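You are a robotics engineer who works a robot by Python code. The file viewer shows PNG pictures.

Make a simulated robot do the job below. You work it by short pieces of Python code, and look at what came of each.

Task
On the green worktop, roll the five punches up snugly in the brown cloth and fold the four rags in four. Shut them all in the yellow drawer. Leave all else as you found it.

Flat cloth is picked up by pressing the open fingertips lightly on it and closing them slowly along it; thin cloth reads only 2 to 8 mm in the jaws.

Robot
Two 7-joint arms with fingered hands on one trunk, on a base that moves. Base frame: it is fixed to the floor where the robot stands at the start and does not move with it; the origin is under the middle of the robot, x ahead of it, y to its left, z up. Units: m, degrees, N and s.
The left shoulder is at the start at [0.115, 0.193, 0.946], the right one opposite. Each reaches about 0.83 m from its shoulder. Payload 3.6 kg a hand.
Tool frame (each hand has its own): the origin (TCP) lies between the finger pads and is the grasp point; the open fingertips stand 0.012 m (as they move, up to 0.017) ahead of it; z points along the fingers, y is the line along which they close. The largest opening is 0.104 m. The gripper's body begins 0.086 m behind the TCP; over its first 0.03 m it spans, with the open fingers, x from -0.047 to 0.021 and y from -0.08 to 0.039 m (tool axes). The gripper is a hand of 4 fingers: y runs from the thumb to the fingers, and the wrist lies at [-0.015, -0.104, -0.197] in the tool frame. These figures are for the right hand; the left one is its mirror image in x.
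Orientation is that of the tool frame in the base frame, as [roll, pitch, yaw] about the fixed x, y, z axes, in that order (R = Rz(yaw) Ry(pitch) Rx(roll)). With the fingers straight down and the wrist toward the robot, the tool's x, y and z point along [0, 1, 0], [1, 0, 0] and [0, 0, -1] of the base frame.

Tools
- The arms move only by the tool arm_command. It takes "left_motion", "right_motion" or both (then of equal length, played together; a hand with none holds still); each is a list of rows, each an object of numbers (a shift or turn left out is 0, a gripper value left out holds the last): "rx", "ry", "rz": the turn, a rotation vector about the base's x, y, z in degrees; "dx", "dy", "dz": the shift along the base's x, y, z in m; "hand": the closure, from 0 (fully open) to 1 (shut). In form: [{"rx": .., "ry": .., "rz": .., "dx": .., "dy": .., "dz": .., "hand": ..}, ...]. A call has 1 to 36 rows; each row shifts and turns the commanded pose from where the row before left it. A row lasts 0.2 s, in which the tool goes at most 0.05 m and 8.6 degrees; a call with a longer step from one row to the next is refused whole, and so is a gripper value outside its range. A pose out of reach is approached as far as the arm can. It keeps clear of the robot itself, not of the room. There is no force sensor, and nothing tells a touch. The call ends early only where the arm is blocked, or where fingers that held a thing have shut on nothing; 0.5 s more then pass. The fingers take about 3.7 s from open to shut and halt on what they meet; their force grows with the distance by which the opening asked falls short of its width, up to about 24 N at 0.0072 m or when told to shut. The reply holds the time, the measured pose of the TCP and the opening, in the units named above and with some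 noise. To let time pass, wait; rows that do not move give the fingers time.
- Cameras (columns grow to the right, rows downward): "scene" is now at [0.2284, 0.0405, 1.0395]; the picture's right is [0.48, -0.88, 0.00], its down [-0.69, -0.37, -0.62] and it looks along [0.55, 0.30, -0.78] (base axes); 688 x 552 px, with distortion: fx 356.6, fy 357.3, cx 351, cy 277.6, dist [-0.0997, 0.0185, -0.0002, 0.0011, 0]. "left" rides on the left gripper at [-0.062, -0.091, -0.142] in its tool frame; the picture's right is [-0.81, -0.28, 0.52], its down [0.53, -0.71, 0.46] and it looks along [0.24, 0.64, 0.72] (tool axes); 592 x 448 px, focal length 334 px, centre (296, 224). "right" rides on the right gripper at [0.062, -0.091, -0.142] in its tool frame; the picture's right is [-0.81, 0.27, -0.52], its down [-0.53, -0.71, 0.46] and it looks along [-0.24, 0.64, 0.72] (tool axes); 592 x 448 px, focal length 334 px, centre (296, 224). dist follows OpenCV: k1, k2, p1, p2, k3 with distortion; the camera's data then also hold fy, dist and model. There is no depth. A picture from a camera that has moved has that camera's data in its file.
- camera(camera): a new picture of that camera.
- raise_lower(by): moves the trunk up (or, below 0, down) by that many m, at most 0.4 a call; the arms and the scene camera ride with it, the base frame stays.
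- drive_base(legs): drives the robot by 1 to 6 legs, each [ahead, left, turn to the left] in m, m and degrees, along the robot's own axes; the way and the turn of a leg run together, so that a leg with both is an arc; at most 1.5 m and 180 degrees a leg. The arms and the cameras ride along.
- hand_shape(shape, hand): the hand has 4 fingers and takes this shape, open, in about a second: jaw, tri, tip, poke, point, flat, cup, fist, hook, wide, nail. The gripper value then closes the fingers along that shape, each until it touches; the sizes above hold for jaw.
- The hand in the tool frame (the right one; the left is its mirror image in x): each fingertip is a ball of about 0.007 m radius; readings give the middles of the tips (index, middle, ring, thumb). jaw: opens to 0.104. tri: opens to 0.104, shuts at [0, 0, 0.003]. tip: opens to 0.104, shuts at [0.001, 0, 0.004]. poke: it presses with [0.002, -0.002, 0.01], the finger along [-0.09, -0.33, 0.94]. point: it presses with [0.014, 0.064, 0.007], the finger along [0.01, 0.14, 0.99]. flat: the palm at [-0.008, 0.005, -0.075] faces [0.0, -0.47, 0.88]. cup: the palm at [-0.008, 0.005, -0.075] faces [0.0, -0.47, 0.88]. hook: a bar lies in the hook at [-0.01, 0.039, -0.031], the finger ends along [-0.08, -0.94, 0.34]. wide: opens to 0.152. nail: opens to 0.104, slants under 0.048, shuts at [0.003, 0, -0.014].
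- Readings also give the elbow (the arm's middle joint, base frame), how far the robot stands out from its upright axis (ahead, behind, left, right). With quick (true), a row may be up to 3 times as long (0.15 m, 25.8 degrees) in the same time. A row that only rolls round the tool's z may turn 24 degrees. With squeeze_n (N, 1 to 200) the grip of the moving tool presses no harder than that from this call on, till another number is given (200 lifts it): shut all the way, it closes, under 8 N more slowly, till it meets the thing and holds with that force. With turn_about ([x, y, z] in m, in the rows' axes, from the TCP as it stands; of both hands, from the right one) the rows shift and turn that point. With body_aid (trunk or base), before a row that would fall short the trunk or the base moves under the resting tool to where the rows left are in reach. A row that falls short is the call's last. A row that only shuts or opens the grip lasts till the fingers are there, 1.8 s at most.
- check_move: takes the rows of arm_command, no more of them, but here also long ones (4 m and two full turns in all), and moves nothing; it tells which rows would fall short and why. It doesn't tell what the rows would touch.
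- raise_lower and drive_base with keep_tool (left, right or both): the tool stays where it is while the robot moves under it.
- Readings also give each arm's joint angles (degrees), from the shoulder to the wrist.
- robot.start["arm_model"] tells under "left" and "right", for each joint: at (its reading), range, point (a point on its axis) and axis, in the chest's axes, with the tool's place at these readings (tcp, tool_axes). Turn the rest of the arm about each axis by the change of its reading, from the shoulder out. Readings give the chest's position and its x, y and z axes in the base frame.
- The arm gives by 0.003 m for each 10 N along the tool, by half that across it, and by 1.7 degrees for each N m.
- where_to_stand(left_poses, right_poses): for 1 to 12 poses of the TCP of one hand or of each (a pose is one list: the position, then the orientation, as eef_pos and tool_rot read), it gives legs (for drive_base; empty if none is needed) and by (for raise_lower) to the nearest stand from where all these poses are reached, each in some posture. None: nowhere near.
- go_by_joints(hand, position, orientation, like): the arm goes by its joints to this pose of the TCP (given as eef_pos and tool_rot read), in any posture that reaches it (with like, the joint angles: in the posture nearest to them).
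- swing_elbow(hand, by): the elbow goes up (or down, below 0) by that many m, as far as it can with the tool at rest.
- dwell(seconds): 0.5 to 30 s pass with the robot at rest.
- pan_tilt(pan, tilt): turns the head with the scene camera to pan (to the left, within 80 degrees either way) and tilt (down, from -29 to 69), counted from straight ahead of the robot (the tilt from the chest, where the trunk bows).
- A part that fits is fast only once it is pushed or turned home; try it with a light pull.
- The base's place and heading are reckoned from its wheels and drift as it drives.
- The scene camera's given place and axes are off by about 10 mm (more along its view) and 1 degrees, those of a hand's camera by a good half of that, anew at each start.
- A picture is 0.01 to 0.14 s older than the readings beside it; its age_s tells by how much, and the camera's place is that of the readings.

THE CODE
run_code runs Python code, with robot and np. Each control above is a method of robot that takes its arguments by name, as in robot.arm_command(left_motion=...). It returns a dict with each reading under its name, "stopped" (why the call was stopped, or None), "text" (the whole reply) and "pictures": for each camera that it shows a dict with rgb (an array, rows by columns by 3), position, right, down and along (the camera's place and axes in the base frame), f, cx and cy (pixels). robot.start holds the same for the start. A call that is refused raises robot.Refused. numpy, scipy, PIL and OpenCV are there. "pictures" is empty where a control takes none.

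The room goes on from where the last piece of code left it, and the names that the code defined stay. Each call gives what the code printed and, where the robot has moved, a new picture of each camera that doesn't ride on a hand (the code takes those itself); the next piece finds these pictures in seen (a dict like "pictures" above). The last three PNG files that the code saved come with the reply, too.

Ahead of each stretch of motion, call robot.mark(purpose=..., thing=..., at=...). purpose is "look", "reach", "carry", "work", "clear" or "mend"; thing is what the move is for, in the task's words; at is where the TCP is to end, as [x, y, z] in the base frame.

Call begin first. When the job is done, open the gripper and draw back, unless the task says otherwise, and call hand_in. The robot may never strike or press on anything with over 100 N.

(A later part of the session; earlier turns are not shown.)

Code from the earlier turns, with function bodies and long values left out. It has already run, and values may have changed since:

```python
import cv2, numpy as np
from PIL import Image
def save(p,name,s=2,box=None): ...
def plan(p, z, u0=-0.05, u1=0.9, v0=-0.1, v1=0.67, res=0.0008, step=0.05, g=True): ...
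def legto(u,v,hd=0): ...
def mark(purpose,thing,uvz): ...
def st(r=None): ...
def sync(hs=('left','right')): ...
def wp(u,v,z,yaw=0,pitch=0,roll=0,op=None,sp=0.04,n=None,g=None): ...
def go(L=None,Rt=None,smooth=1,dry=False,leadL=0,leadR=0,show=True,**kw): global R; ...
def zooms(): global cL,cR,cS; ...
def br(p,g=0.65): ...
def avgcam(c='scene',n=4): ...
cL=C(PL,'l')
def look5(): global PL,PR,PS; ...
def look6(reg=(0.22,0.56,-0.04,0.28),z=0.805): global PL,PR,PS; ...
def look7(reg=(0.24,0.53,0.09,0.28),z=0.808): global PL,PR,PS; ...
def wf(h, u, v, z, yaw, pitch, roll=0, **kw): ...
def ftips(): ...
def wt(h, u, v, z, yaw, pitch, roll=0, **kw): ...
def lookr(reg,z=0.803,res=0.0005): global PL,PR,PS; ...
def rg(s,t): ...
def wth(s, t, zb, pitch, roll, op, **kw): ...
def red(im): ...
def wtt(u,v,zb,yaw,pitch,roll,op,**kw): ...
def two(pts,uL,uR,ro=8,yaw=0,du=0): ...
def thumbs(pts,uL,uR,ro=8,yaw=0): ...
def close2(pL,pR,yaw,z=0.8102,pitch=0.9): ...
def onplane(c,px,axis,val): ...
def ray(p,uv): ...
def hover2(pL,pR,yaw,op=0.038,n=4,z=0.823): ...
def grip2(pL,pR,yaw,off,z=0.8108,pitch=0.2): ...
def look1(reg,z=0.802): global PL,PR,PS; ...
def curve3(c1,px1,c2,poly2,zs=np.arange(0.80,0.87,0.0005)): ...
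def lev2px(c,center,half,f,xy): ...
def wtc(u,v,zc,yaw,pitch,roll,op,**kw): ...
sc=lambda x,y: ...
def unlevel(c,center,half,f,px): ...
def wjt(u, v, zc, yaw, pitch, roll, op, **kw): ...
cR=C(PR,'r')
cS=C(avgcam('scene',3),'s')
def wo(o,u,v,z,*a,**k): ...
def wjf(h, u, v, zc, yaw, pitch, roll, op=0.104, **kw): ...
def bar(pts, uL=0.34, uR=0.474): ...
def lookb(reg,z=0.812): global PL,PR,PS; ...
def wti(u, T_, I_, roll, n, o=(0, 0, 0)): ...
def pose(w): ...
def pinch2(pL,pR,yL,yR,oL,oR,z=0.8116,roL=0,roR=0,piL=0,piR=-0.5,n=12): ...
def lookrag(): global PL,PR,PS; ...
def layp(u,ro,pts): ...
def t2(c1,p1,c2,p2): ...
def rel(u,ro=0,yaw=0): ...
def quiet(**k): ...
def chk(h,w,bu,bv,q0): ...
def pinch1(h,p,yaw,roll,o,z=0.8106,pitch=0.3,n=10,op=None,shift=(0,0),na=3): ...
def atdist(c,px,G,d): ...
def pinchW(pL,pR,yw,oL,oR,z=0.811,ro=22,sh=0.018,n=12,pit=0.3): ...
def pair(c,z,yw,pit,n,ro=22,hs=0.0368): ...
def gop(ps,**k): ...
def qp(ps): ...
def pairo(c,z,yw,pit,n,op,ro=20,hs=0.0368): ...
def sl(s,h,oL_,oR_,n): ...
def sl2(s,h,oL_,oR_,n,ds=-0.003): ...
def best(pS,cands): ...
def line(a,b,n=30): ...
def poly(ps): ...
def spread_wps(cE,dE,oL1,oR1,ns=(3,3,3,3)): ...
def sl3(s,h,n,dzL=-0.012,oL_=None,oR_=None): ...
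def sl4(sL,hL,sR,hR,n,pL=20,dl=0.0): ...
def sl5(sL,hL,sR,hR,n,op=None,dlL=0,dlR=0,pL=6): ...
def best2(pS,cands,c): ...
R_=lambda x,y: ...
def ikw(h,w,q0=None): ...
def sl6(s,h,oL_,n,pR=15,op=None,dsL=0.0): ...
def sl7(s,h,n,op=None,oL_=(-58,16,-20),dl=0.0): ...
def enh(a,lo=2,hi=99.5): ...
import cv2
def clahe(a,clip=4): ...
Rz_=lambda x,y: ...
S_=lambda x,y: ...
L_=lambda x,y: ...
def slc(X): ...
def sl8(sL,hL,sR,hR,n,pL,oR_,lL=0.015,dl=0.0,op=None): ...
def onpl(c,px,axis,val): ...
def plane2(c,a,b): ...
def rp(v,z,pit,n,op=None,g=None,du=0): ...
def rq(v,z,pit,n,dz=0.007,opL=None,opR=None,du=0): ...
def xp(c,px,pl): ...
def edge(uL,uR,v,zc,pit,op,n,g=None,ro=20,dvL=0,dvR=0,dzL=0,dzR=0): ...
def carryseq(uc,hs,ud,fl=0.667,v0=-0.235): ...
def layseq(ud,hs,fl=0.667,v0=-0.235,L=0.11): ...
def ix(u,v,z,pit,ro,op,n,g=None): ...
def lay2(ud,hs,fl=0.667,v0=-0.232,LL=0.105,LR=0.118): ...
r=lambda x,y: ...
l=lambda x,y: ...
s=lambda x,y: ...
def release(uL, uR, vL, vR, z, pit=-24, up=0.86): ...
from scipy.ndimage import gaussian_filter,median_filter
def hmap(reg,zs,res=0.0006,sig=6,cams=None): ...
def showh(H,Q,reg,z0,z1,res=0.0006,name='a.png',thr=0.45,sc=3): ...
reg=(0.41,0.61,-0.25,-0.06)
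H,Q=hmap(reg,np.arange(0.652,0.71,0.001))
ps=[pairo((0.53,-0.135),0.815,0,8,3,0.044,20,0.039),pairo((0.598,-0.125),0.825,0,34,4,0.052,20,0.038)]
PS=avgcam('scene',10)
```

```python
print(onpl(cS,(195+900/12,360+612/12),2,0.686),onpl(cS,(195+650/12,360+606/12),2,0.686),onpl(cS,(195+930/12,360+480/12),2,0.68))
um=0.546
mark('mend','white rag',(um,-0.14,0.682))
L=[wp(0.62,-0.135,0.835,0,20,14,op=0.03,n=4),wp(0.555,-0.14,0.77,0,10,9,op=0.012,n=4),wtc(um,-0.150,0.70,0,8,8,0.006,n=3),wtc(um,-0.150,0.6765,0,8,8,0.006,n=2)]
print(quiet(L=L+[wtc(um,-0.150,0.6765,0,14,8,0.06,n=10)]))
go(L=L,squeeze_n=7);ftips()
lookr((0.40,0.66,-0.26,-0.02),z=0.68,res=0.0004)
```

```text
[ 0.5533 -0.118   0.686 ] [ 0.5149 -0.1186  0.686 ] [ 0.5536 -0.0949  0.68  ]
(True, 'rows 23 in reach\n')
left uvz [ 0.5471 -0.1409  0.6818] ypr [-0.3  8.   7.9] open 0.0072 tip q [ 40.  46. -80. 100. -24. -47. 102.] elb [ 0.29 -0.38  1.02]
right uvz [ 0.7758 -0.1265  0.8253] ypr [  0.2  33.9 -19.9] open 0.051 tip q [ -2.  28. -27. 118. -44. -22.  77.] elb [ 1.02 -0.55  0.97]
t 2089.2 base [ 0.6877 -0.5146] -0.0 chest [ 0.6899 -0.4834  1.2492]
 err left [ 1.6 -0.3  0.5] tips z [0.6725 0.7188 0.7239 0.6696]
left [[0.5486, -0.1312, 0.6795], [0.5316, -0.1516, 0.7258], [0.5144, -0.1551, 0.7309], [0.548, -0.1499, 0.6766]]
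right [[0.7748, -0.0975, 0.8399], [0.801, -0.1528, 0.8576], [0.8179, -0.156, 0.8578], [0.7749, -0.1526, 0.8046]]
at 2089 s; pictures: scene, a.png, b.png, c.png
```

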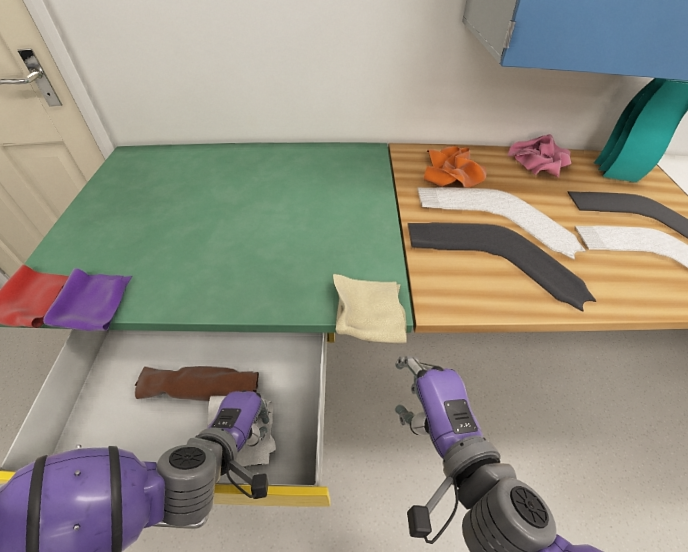

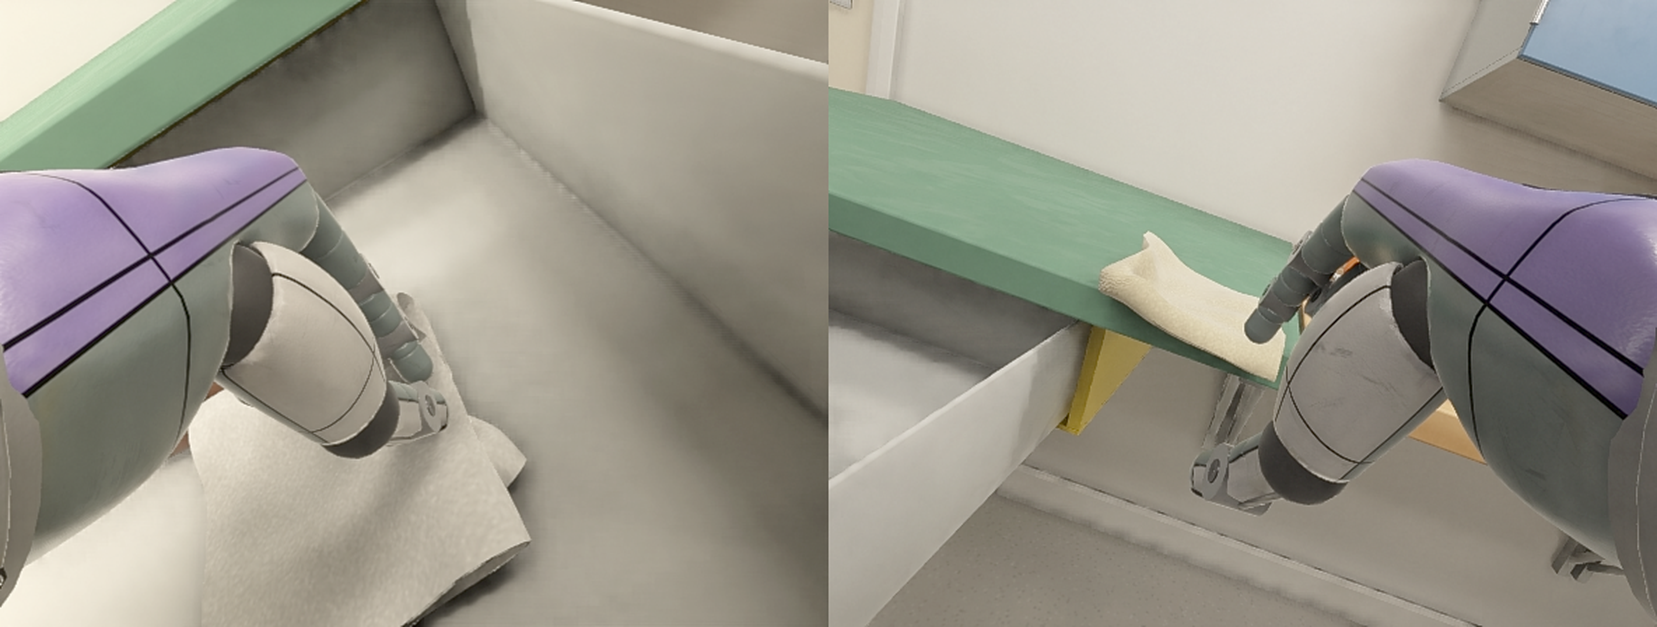

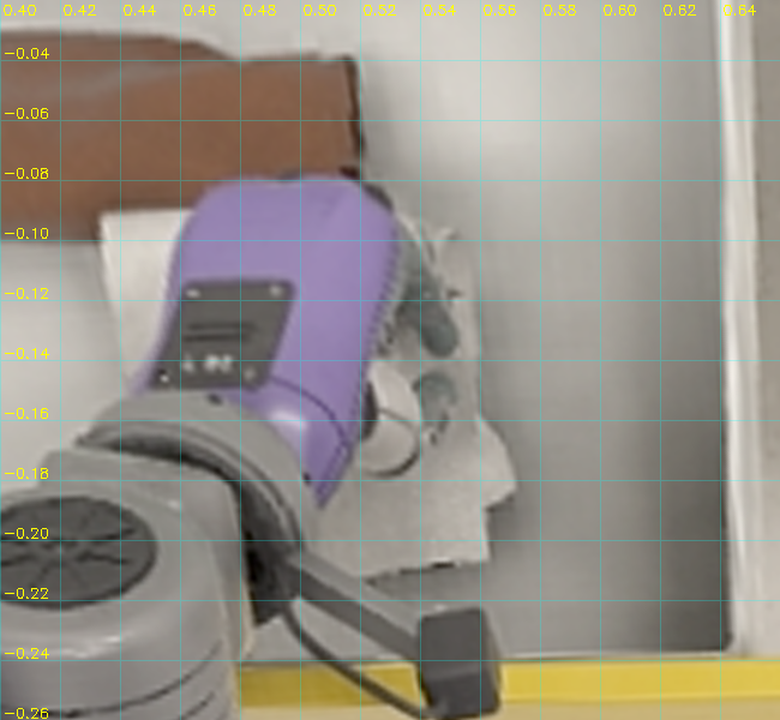

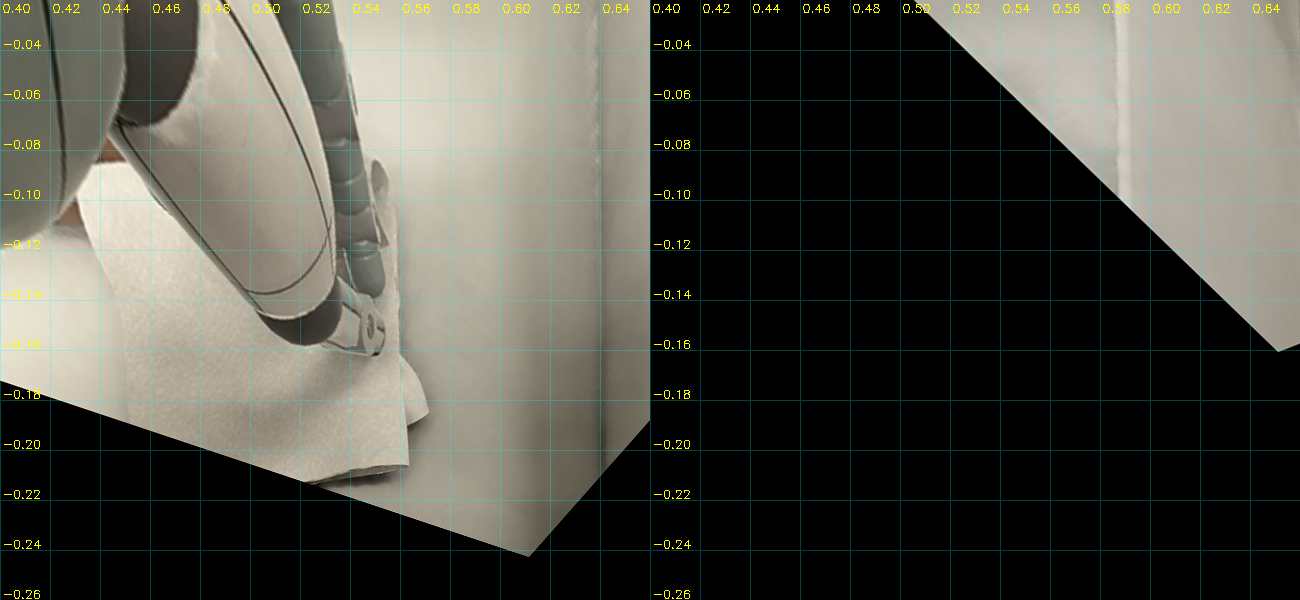

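```python
um=0.543
L=[wtc(um,-0.150,0.676,0,8,8,0.018,n=3),wtc(um,-0.150,0.676,0,13,8,0.034,n=3),wtc(um,-0.150,0.676,0,13,8,0.05,n=3),wtc(um,-0.150,0.676,0,8,8,0.068,n=4),wtc(um,-0.150,0.72,0,12,9,0.068,n=2),wp(0.56,-0.13,0.80,0,22,12,op=0.06,n=3)]
go(L=L,smooth=0,squeeze_n=7);ftips()
lookr((0.40,0.66,-0.26,-0.02),z=0.675,res=0.0004)
```

```text
left uvz [ 0.5607 -0.1306  0.8002] ypr [-0.1 22.2 11.8] open 0.0615 tip q [ 38.  55. -77. 121. -36. -56. 105.] elb [ 0.26 -0.4   1.05]
right uvz [ 0.7758 -0.1265  0.8255] ypr [  0.2  33.9 -20. ] open 0.051 tip q [ -2.  28. -27. 118. -44. -22.  77.] elb [ 1.02 -0.55  0.97]
t 2093.3 base [ 0.6877 -0.5146] -0.0 chest [ 0.6899 -0.4834  1.2494]
 err left [ 0.7 -0.6  0.2] tips z [0.8032 0.8322 0.8351 0.7765]
left [[0.5615, -0.0955, 0.8102], [0.5418, -0.1517, 0.8392], [0.5247, -0.1556, 0.8421], [0.5613, -0.1645, 0.7835]]
right [[0.7747, -0.0975, 0.8401], [0.8011, -0.1528, 0.8577], [0.818, -0.156, 0.8579], [0.7749, -0.1526, 0.8048]]
at 2093 s; pictures: scene, a.png, b.png, c.png
```

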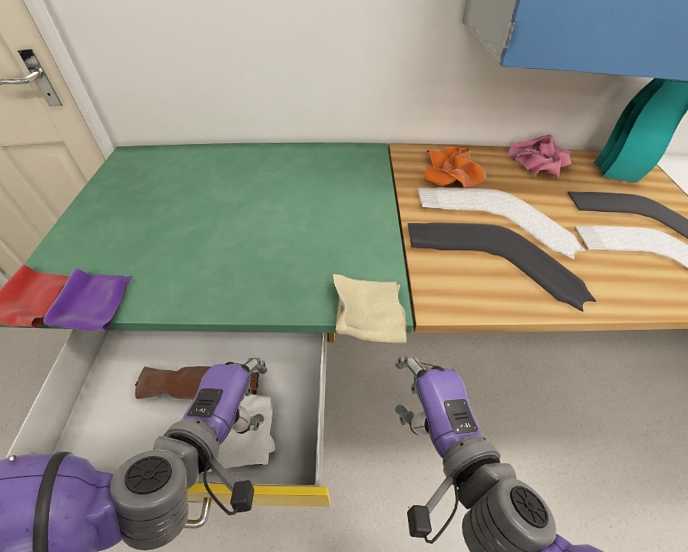

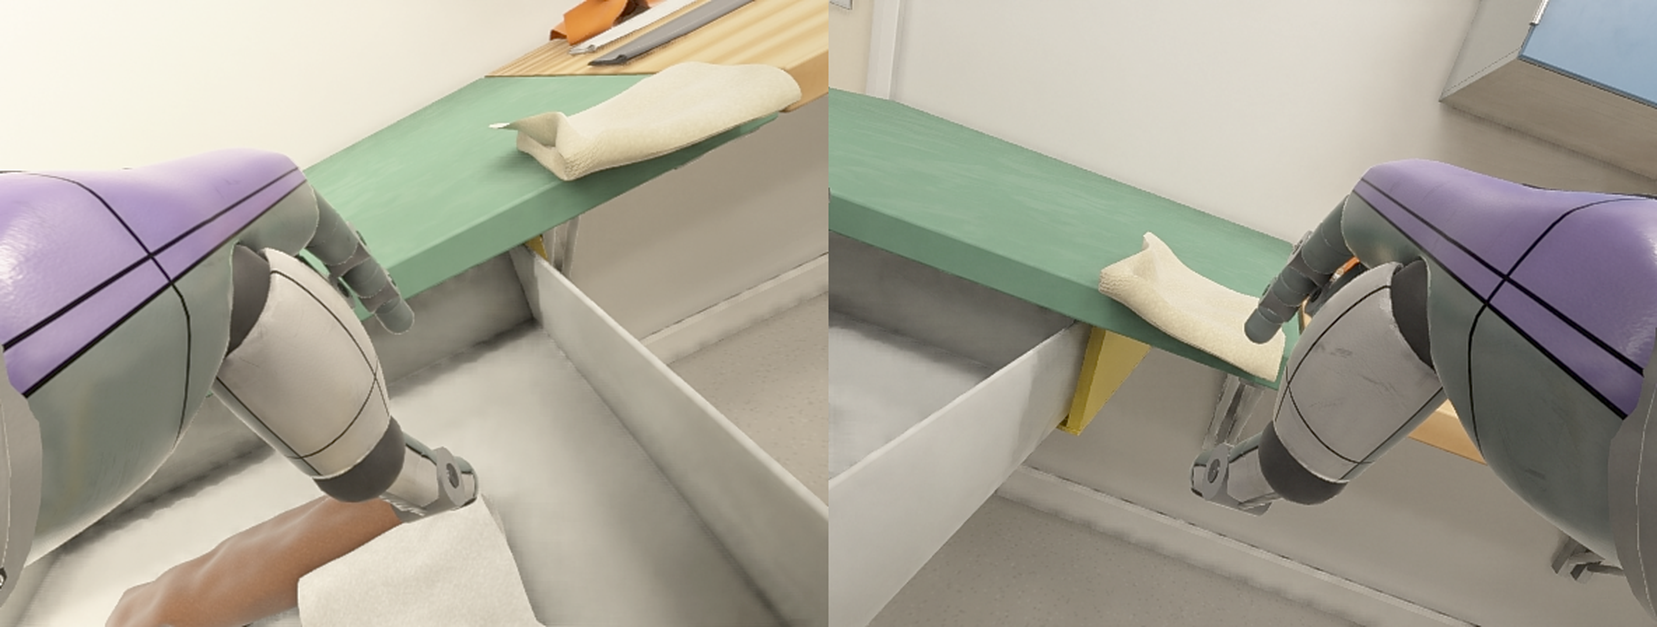

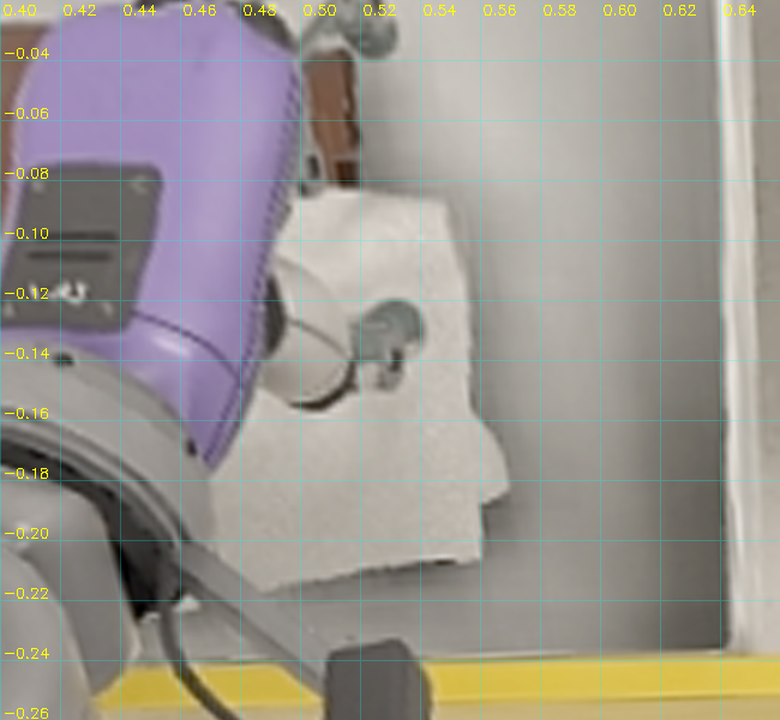

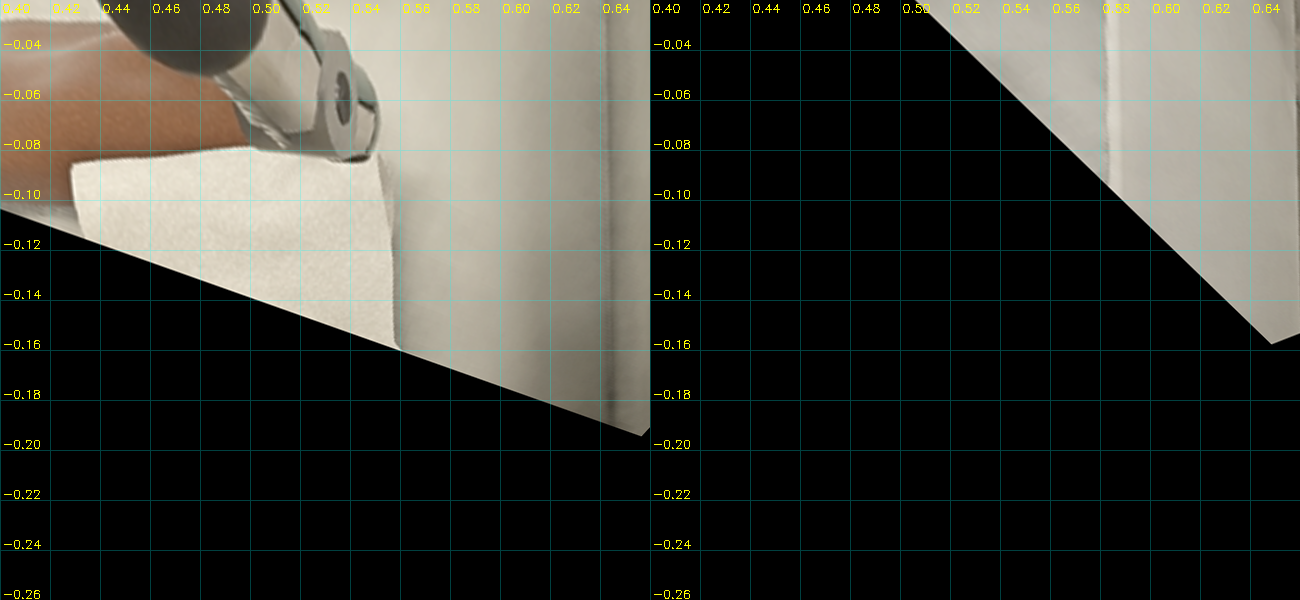

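```python
PS,PL,PR=avgcam('scene',4),avgcam('left',6),avgcam('right',6);zooms()
save(clahe(PL['rgb'],2),'a.png',6,box=(335,30,592,150))
save(clahe(PR['rgb'],2),'b.png',8,box=(180,150,340,290))
```

```text
at 2093 s; pictures: a.png, b.png
```

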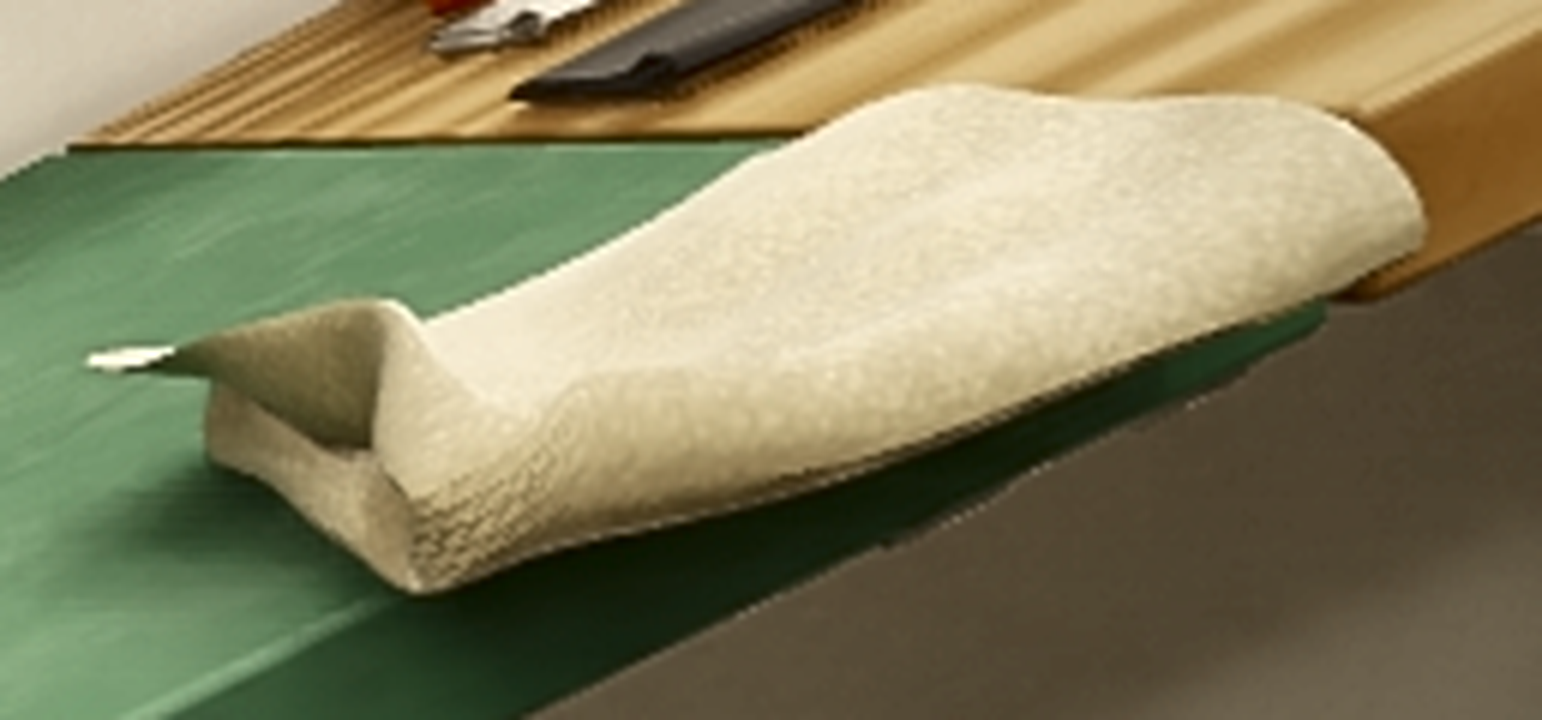

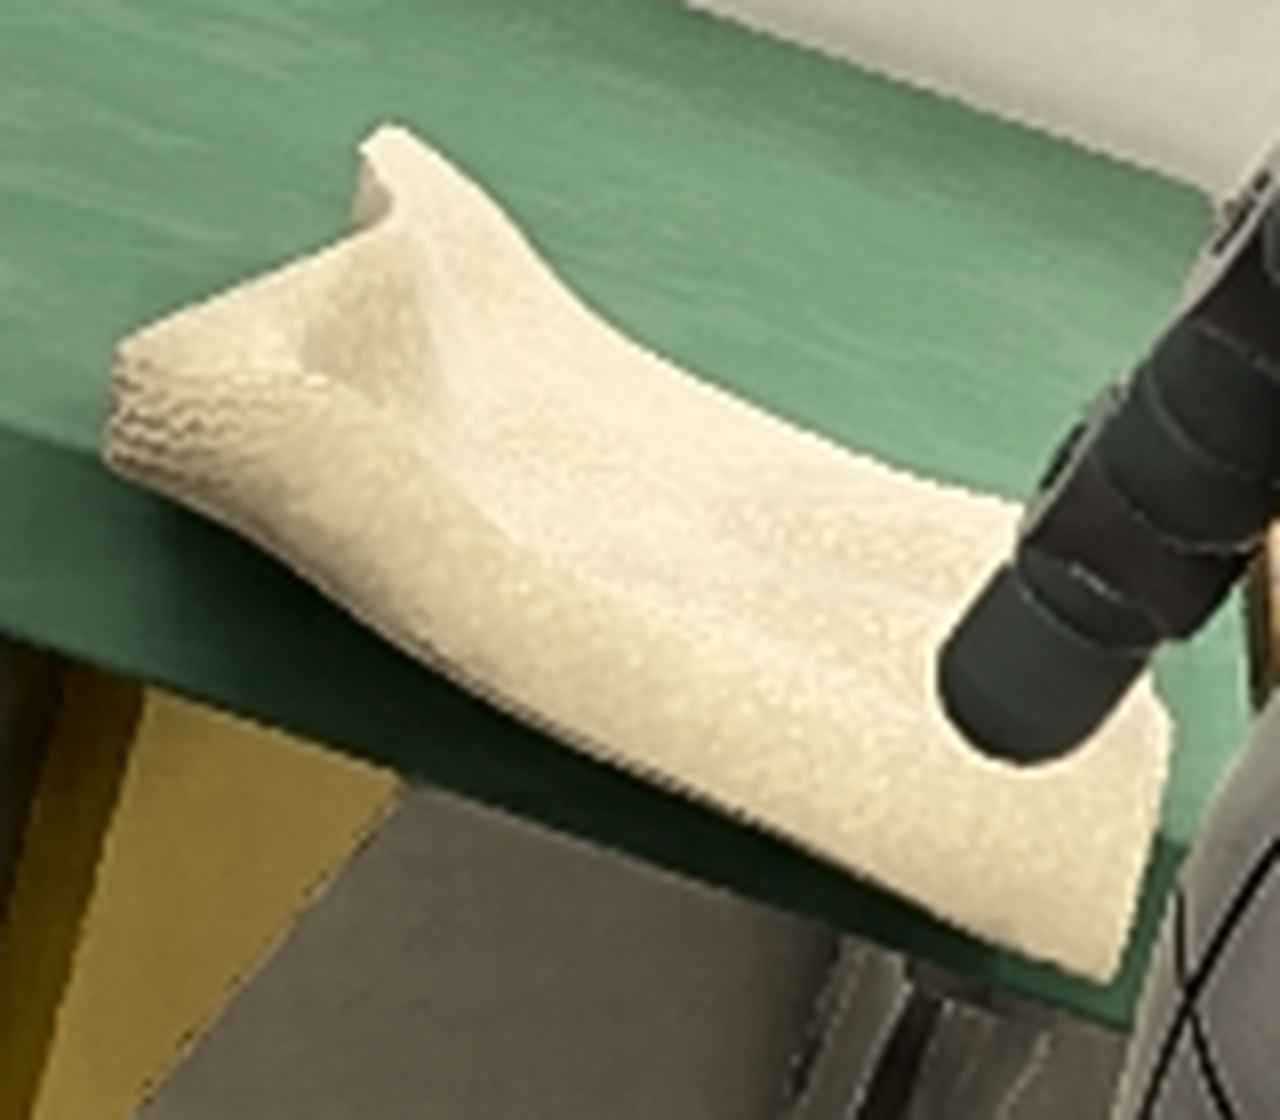

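```python
l=lambda x,y:(335+x/6-0.42,30+y/6-0.42)
r=lambda x,y:(180+x/8-0.44,150+y/8-0.44)
print('fin tip',t2(cL,l(90,360),cR,r(365,150)))
print('fin top',t2(cL,l(385,303),cR,r(390,225)))
print('spine left low',t2(cL,l(418,592),cR,r(108,462)))
print('spine left top',t2(cL,l(410,500),cR,r(122,350)))
print('spine right',t2(cL,l(1420,240),cR,r(1110,985)))
for z in (0.803,0.806): print('lower crease end',onpl(cL,l(208,458),2,z))
print('edge',onpl(cL,l(250,665),2,0.8005),onpl(cR,r(20,425),2,0.8005))
for px in (l(700,500),l(900,455),l(1100,380),l(1300,300)): print([onpl(cL,px,1,v) for v in (-0.03,-0.036)])
```

```text
fin tip (array([0.664, 0.086, 0.827]), 0.0043)
fin top (array([0.689, 0.015, 0.832]), 0.0006)
spine left low (array([ 0.673, -0.013,  0.802]), 0.0006)
spine left top (array([ 0.674, -0.018,  0.817]), 0.0)
spine right (array([ 0.796, -0.03 ,  0.792]), 0.0014)
lower crease end [0.6797 0.0936 0.803 ]
lower crease end [0.6769 0.0825 0.806 ]
edge [ 0.6513 -0.0037  0.8005] [ 0.6603 -0.0067  0.8005]
[array([ 0.7036, -0.03  ,  0.8039]), array([ 0.7007, -0.036 ,  0.8063])]
[array([ 0.7288, -0.03  ,  0.7976]), array([ 0.7252, -0.036 ,  0.8001])]
[array([ 0.7545, -0.03  ,  0.7949]), array([ 0.7503, -0.036 ,  0.7976])]
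[array([ 0.7801, -0.03  ,  0.7929]), array([ 0.7753, -0.036 ,  0.7956])]
at 2093 s; pictures: none, as the robot has not moved
```

```python
uLc,uRc=0.699,0.774
mark('reach','cream rag',(uLc,-0.014,0.812))
e0=edge(uLc,uRc,-0.10,0.792,48,0.054,4)
ps=[(wtc(0.655,-0.135,0.797,0,38,18,0.056,n=3),wtc(uRc,-0.135,0.797,0,42,-20,0.052,n=3)),edge(uLc,uRc,-0.075,0.783,55,0.052,3,dzR=-0.004),edge(uLc,uRc,-0.035,0.783,57,0.05,2,dzR=-0.005),edge(uLc,uRc,-0.017,0.785,57,0.048,2,dzR=-0.005)]
cl=[edge(uLc,uRc,-0.0168,0.799,57,0.03,4),edge(uLc,uRc,-0.0168,0.803,57,0.012,4),edge(uLc,uRc,-0.0168,0.804,57,0.002,4,g=1)]
lift=[pair((0.7365,-0.012),0.828,0,55,1,20,0.0375),pair((0.7365,-0.004),0.86,0,47,1,20,0.0375),pair((0.7365,0.004),0.895,0,37,2,20,0.0375),pair((0.7365,0.002),0.922,0,28,2,20,0.0375)]
print(qp(ps+cl+lift))
gop(ps,squeeze_n=7);ftips()
lookr((0.62,0.84,-0.08,0.14),z=0.808,res=0.0003)
```

```text
(True, 'rows 28 in reach\n')
left uvz [ 0.6991 -0.0029  0.8126] ypr [-0.1 56.8 20. ] open 0.0481 tip q [ 44.  23. -78.  78. -86. -55. 138.] elb [ 0.4  -0.34  0.97]
right uvz [ 0.776  -0.0033  0.8079] ypr [ -0.1  56.7 -20.1] open 0.0484 tip q [ 16.  12. -21.  81.  18.  23.   4.] elb [ 0.94 -0.46  0.93]
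t 2097.2 base [ 0.6877 -0.5146] -0.0 chest [ 0.6898 -0.4835  1.2495]
 err left [ 1.2 -0.  -0.2] tips z [0.8298 0.8252 0.8228 0.7777]
 err right [ 0.8 -0.5  0.1] tips z [0.8248 0.8204 0.8193 0.7732]
left [[0.7004, 0.0171, 0.8368], [0.6746, -0.0397, 0.8322], [0.6565, -0.0426, 0.8298], [0.6998, -0.0177, 0.7847]]
right [[0.7739, 0.016, 0.8318], [0.8012, -0.0401, 0.8274], [0.8181, -0.0432, 0.8263], [0.7749, -0.0182, 0.7802]]
at 2097 s; pictures: scene, a.png, b.png, c.png
```

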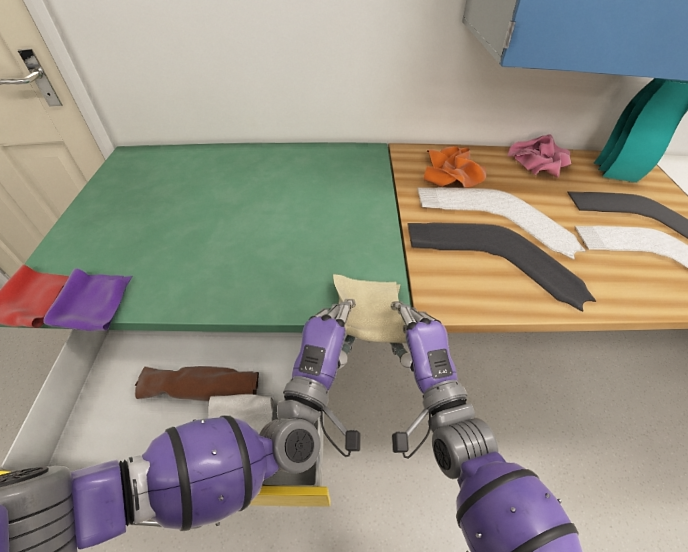

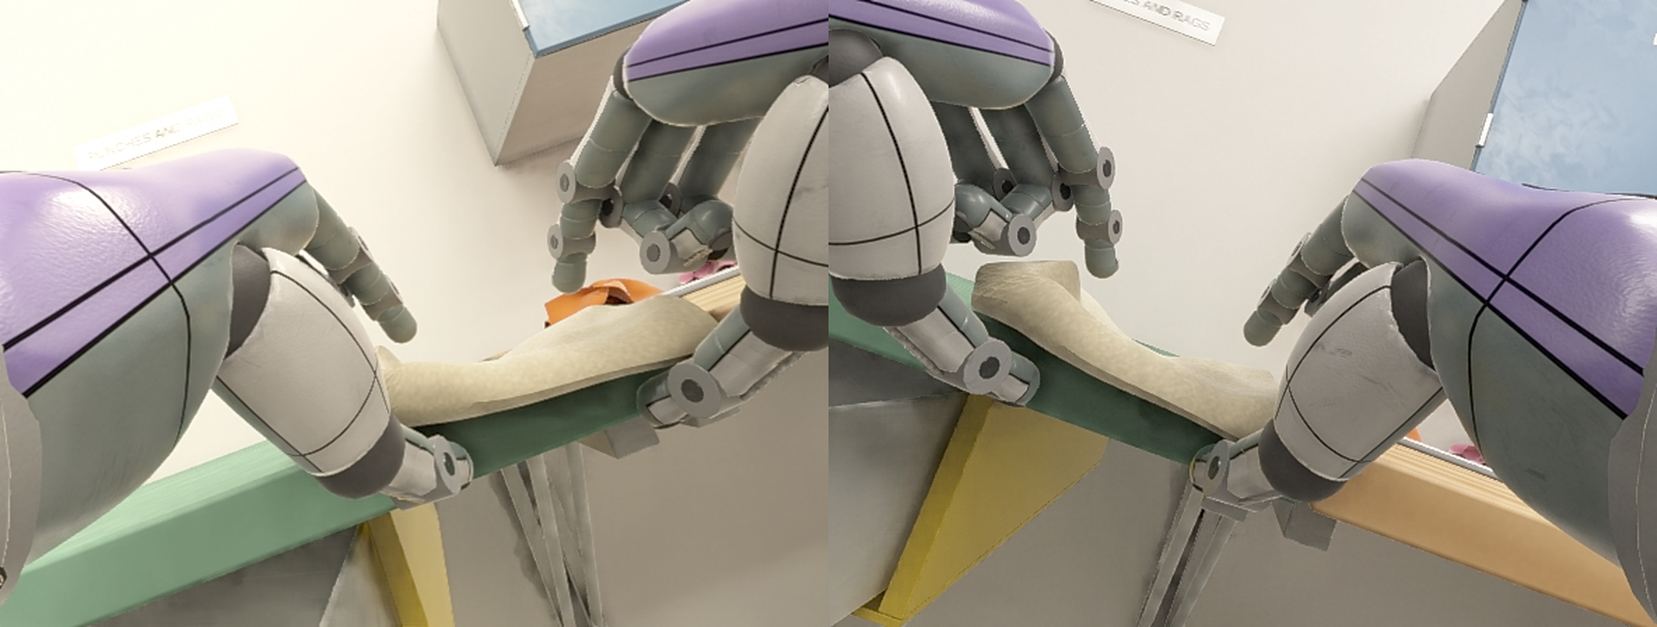

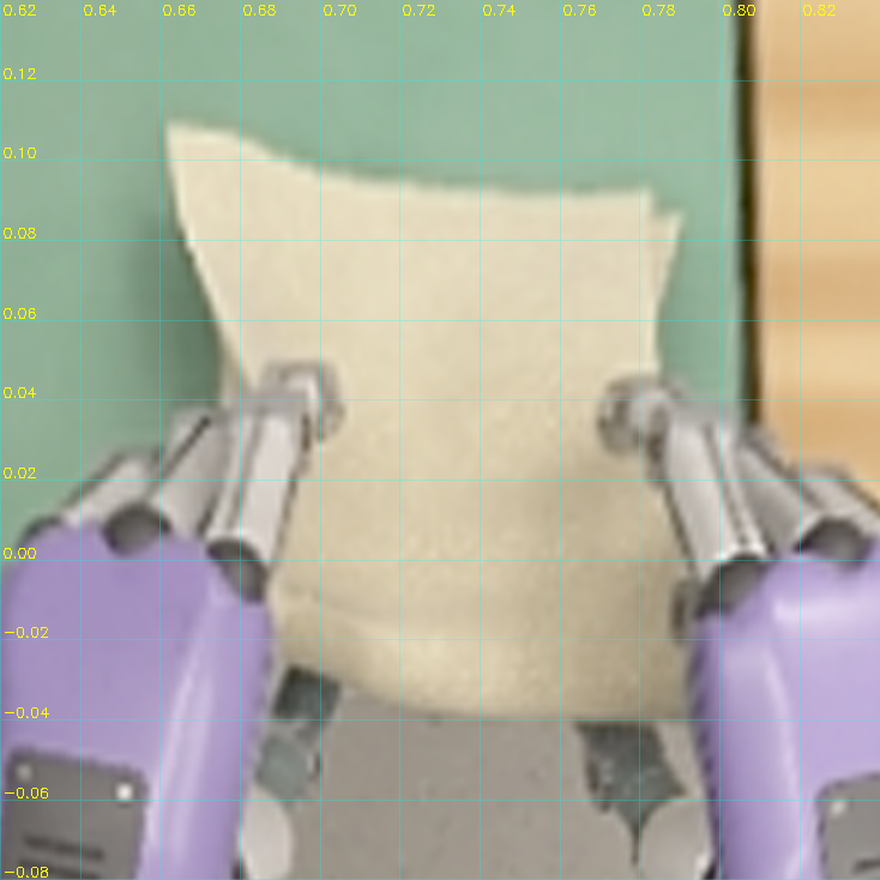

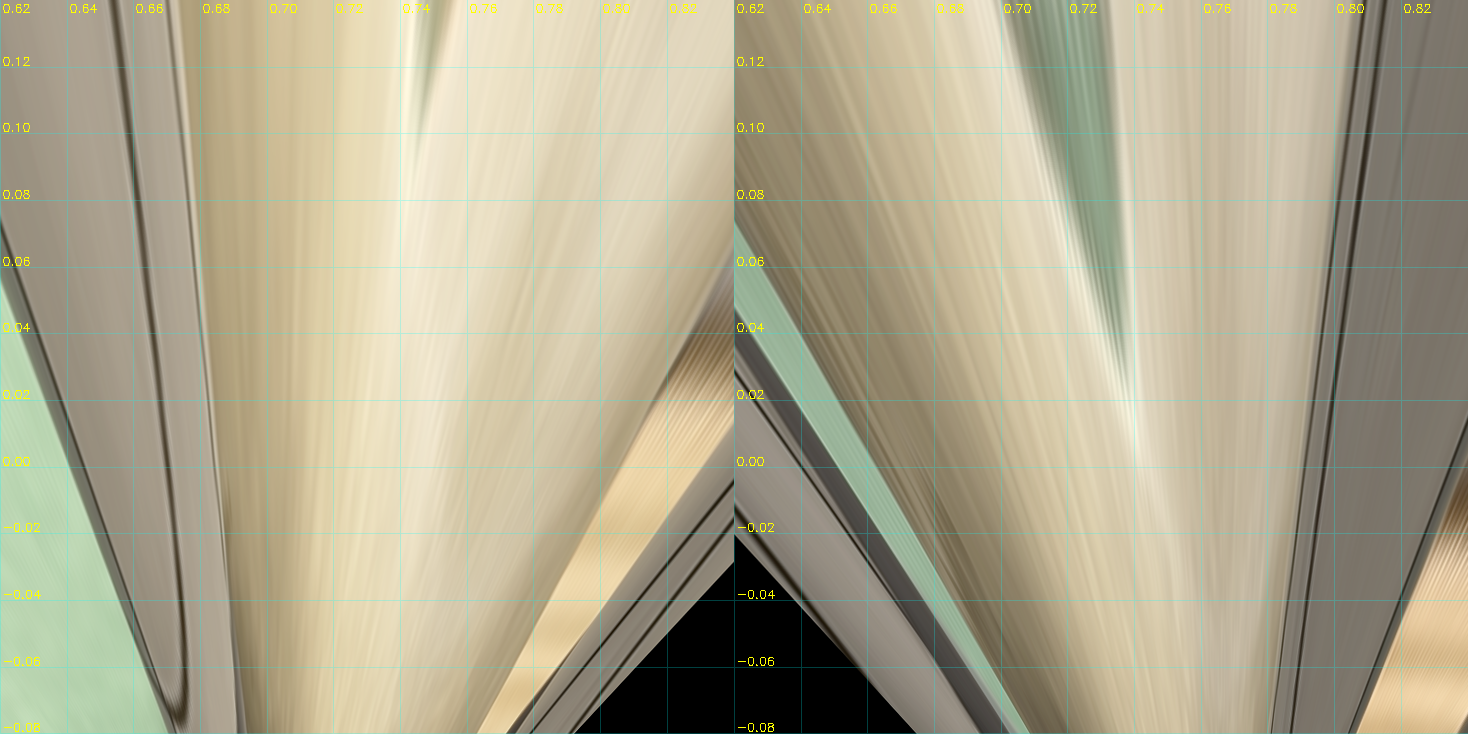

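```python
uLc,uRc=0.6955,0.7685
cl=[edge(uLc,uRc,-0.0138,0.786,57,0.044,2,dzR=-0.005),edge(uLc,uRc,-0.0138,0.799,57,0.03,3),edge(uLc,uRc,-0.0138,0.804,57,0.012,4),edge(uLc,uRc,-0.0138,0.805,57,0.002,4,g=1)]
gop(cl,smooth=0,squeeze_n=7);ftips()
lookr((0.62,0.84,-0.08,0.14),z=0.812,res=0.0003)
```

```text
left uvz [ 0.6954 -0.0128  0.8135] ypr [-0.1 56.8 19.8] open 0.0107 tip q [ 43.  24. -78.  80. -87. -56. 137.] elb [ 0.4  -0.34  0.97]
right uvz [ 0.771  -0.0125  0.8134] ypr [ -0.1  56.8 -20. ] open 0.0 tip q [ 14.  12. -20.  84.  17.  22.   3.] elb [ 0.94 -0.48  0.93]
t 2100.2 base [ 0.6877 -0.5146] -0.0 chest [ 0.6898 -0.4835  1.2495]
 err left [ 1.1 -0.6 -0. ] tips z [0.8123 0.8299 0.8285 0.7982]
 err right [ 1.3 -0.3 -0.1] tips z [0.8095 0.8258 0.8247 0.7949]
left [[0.6977, -0.0067, 0.8193], [0.6693, -0.0552, 0.8369], [0.6503, -0.058, 0.8355], [0.696, -0.0173, 0.8052]]
right [[0.7678, -0.0057, 0.8165], [0.7942, -0.0493, 0.8328], [0.813, -0.0525, 0.8317], [0.7703, -0.0154, 0.8019]]
at 2100 s; pictures: scene, a.png, b.png, c.png
```

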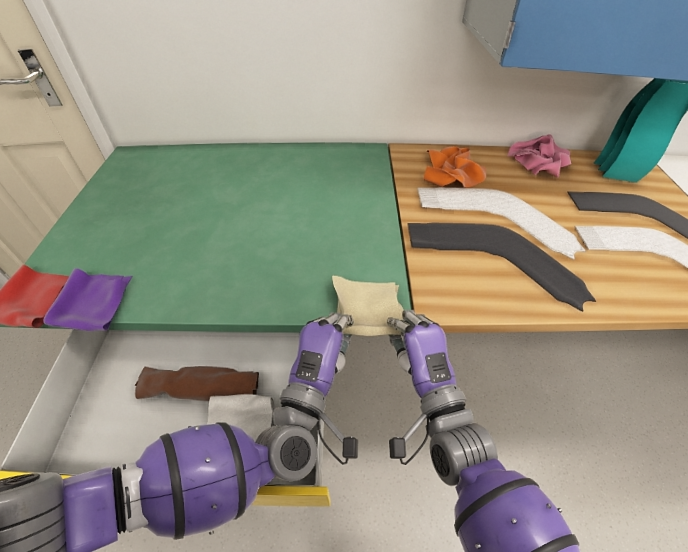

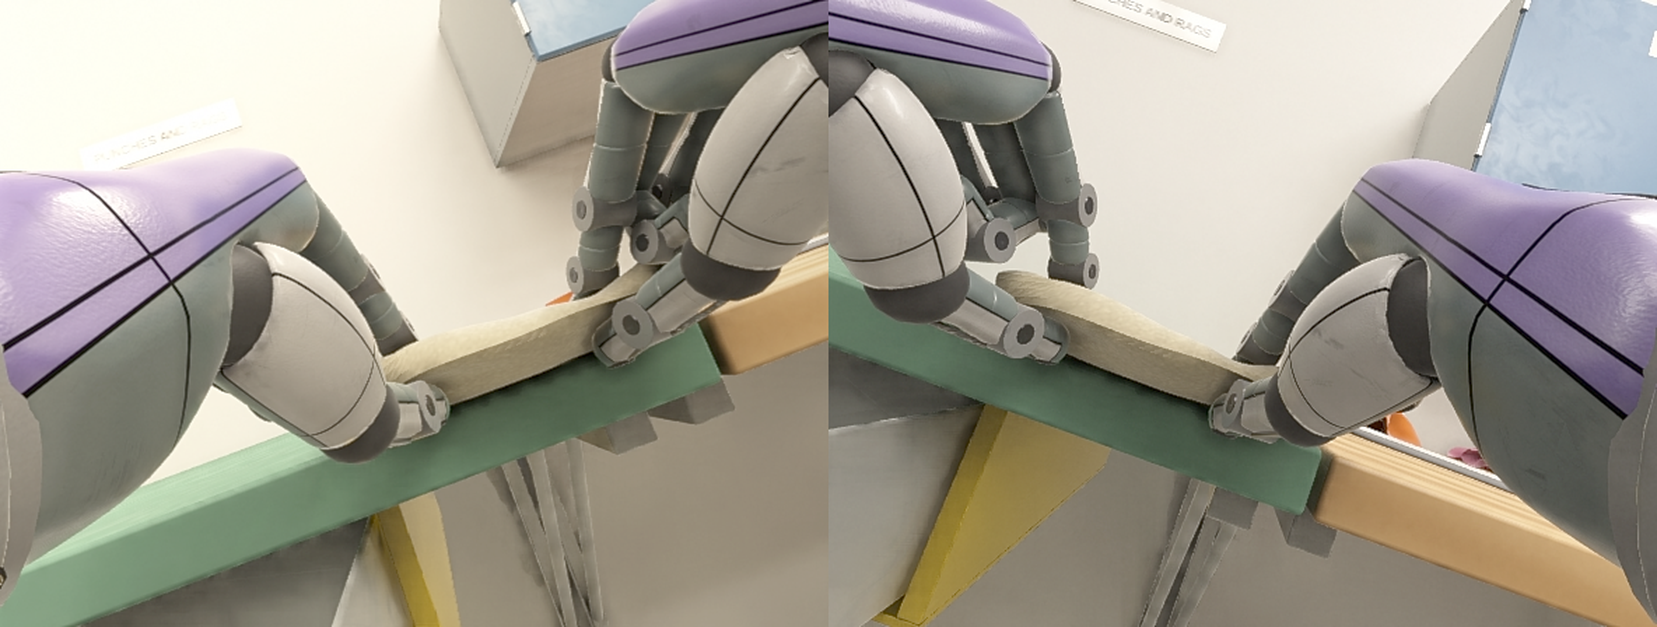

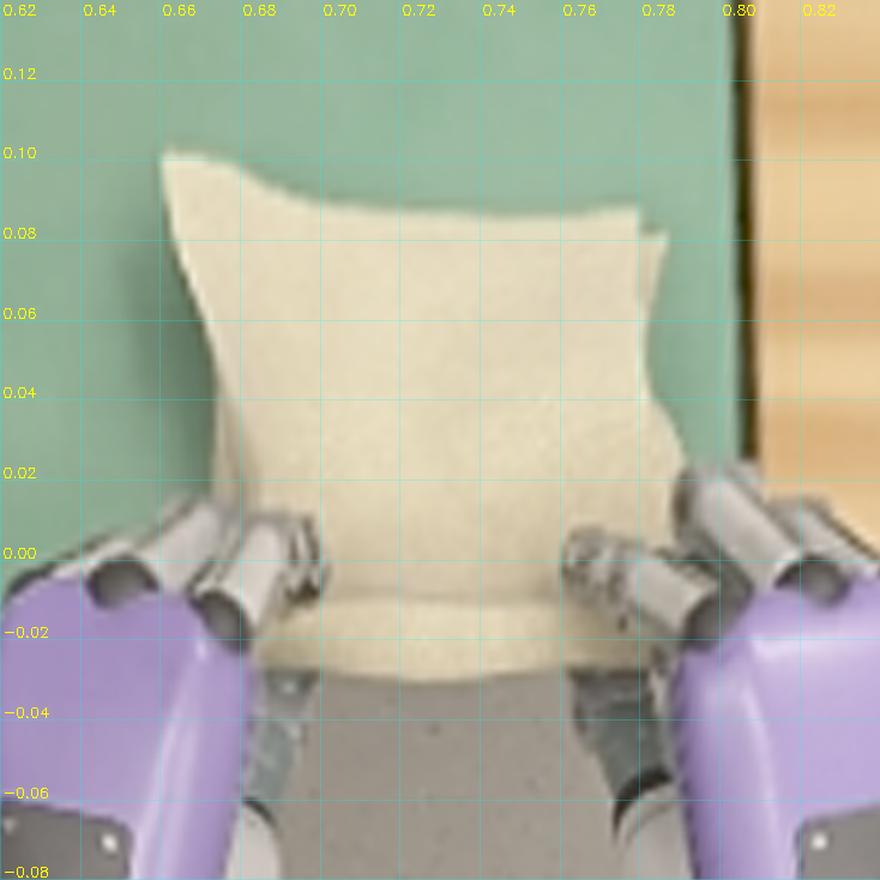

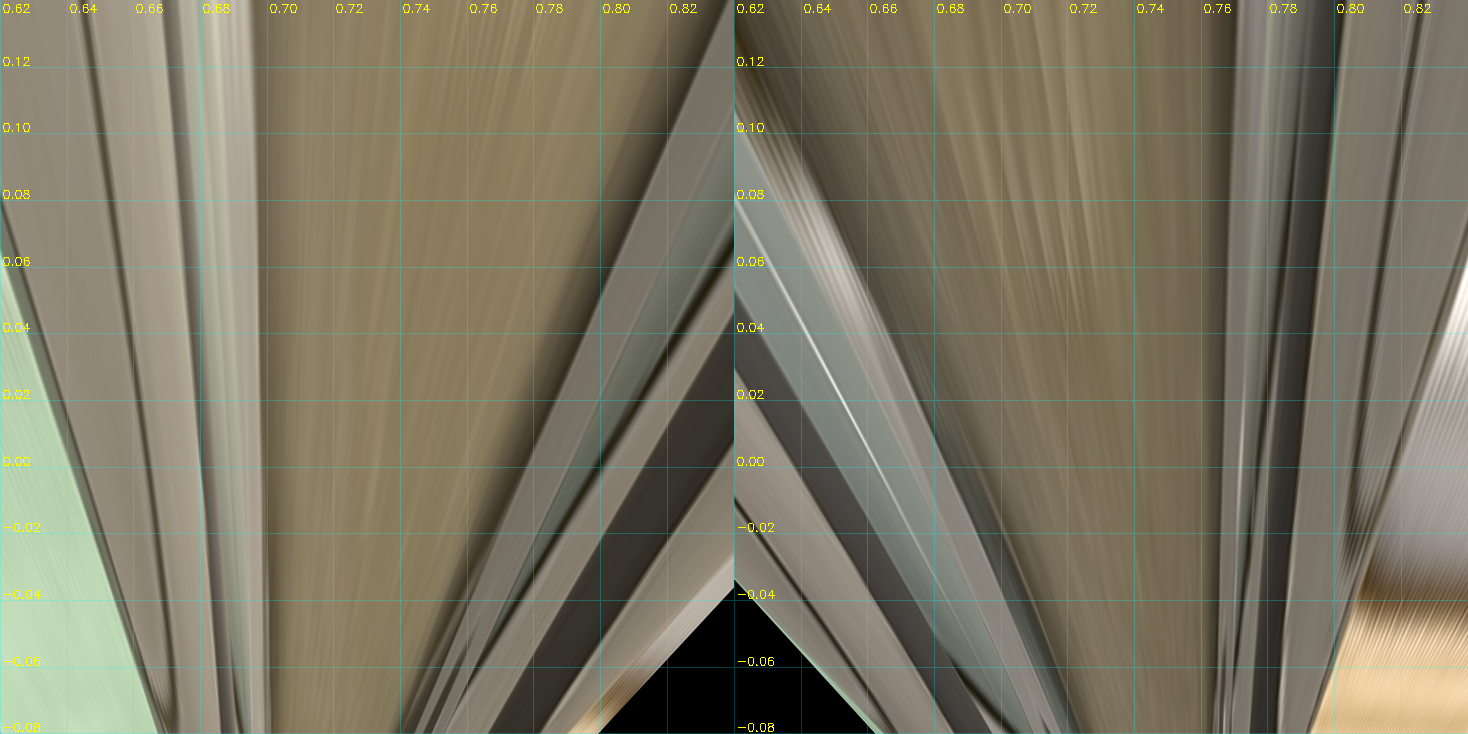

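```python
uc=0.732;hs=0.0375
mark('carry','cream rag',(uc-hs,0.002,0.925))
ps=[pair((uc,-0.011),0.828,0,55,2,20,hs),pair((uc,-0.003),0.86,0,47,2,20,hs),pair((uc,0.004),0.895,0,37,2,20,hs),pair((uc,0.002),0.925,0,28,2,20,hs)]
gop(ps,squeeze_n=7);ftips()
lookr((0.62,0.84,-0.08,0.14),z=0.808)
save(br(PS)['rgb'],'b.png',5,box=(280,230,480,380))
```

```text
left uvz [0.6961 0.0017 0.9253] ypr [ 0.1 28.2 20.1] open 0.011 tip q [ 58.  34. -70. 114. -14. -59.  89.] elb [ 0.35 -0.29  1.03]
right uvz [0.7707 0.0013 0.9247] ypr [ -0.2  27.9 -20.2] open 0.0 tip q [ 20.   8. -12. 118.  11. -49.  17.] elb [ 0.92 -0.44  0.93]
t 2102.6 base [ 0.6877 -0.5146] -0.0 chest [ 0.69   -0.4834  1.2493]
 err left [ 1.6 -0.3  0.3] tips z [0.9205 0.964  0.9625 0.9132]
 err right [ 1.2 -0.7 -0.3] tips z [0.9162 0.9636 0.9628 0.909 ]
left [[0.6984, 0.0099, 0.9275], [0.6686, -0.0247, 0.971], [0.6509, -0.0269, 0.9695], [0.6968, -0.0062, 0.9202]]
right [[0.7684, 0.0067, 0.9232], [0.7997, -0.0257, 0.9706], [0.817, -0.0285, 0.9698], [0.7699, -0.0068, 0.916]]
at 2104 s; pictures: scene, a.png, c.png, b.png
```

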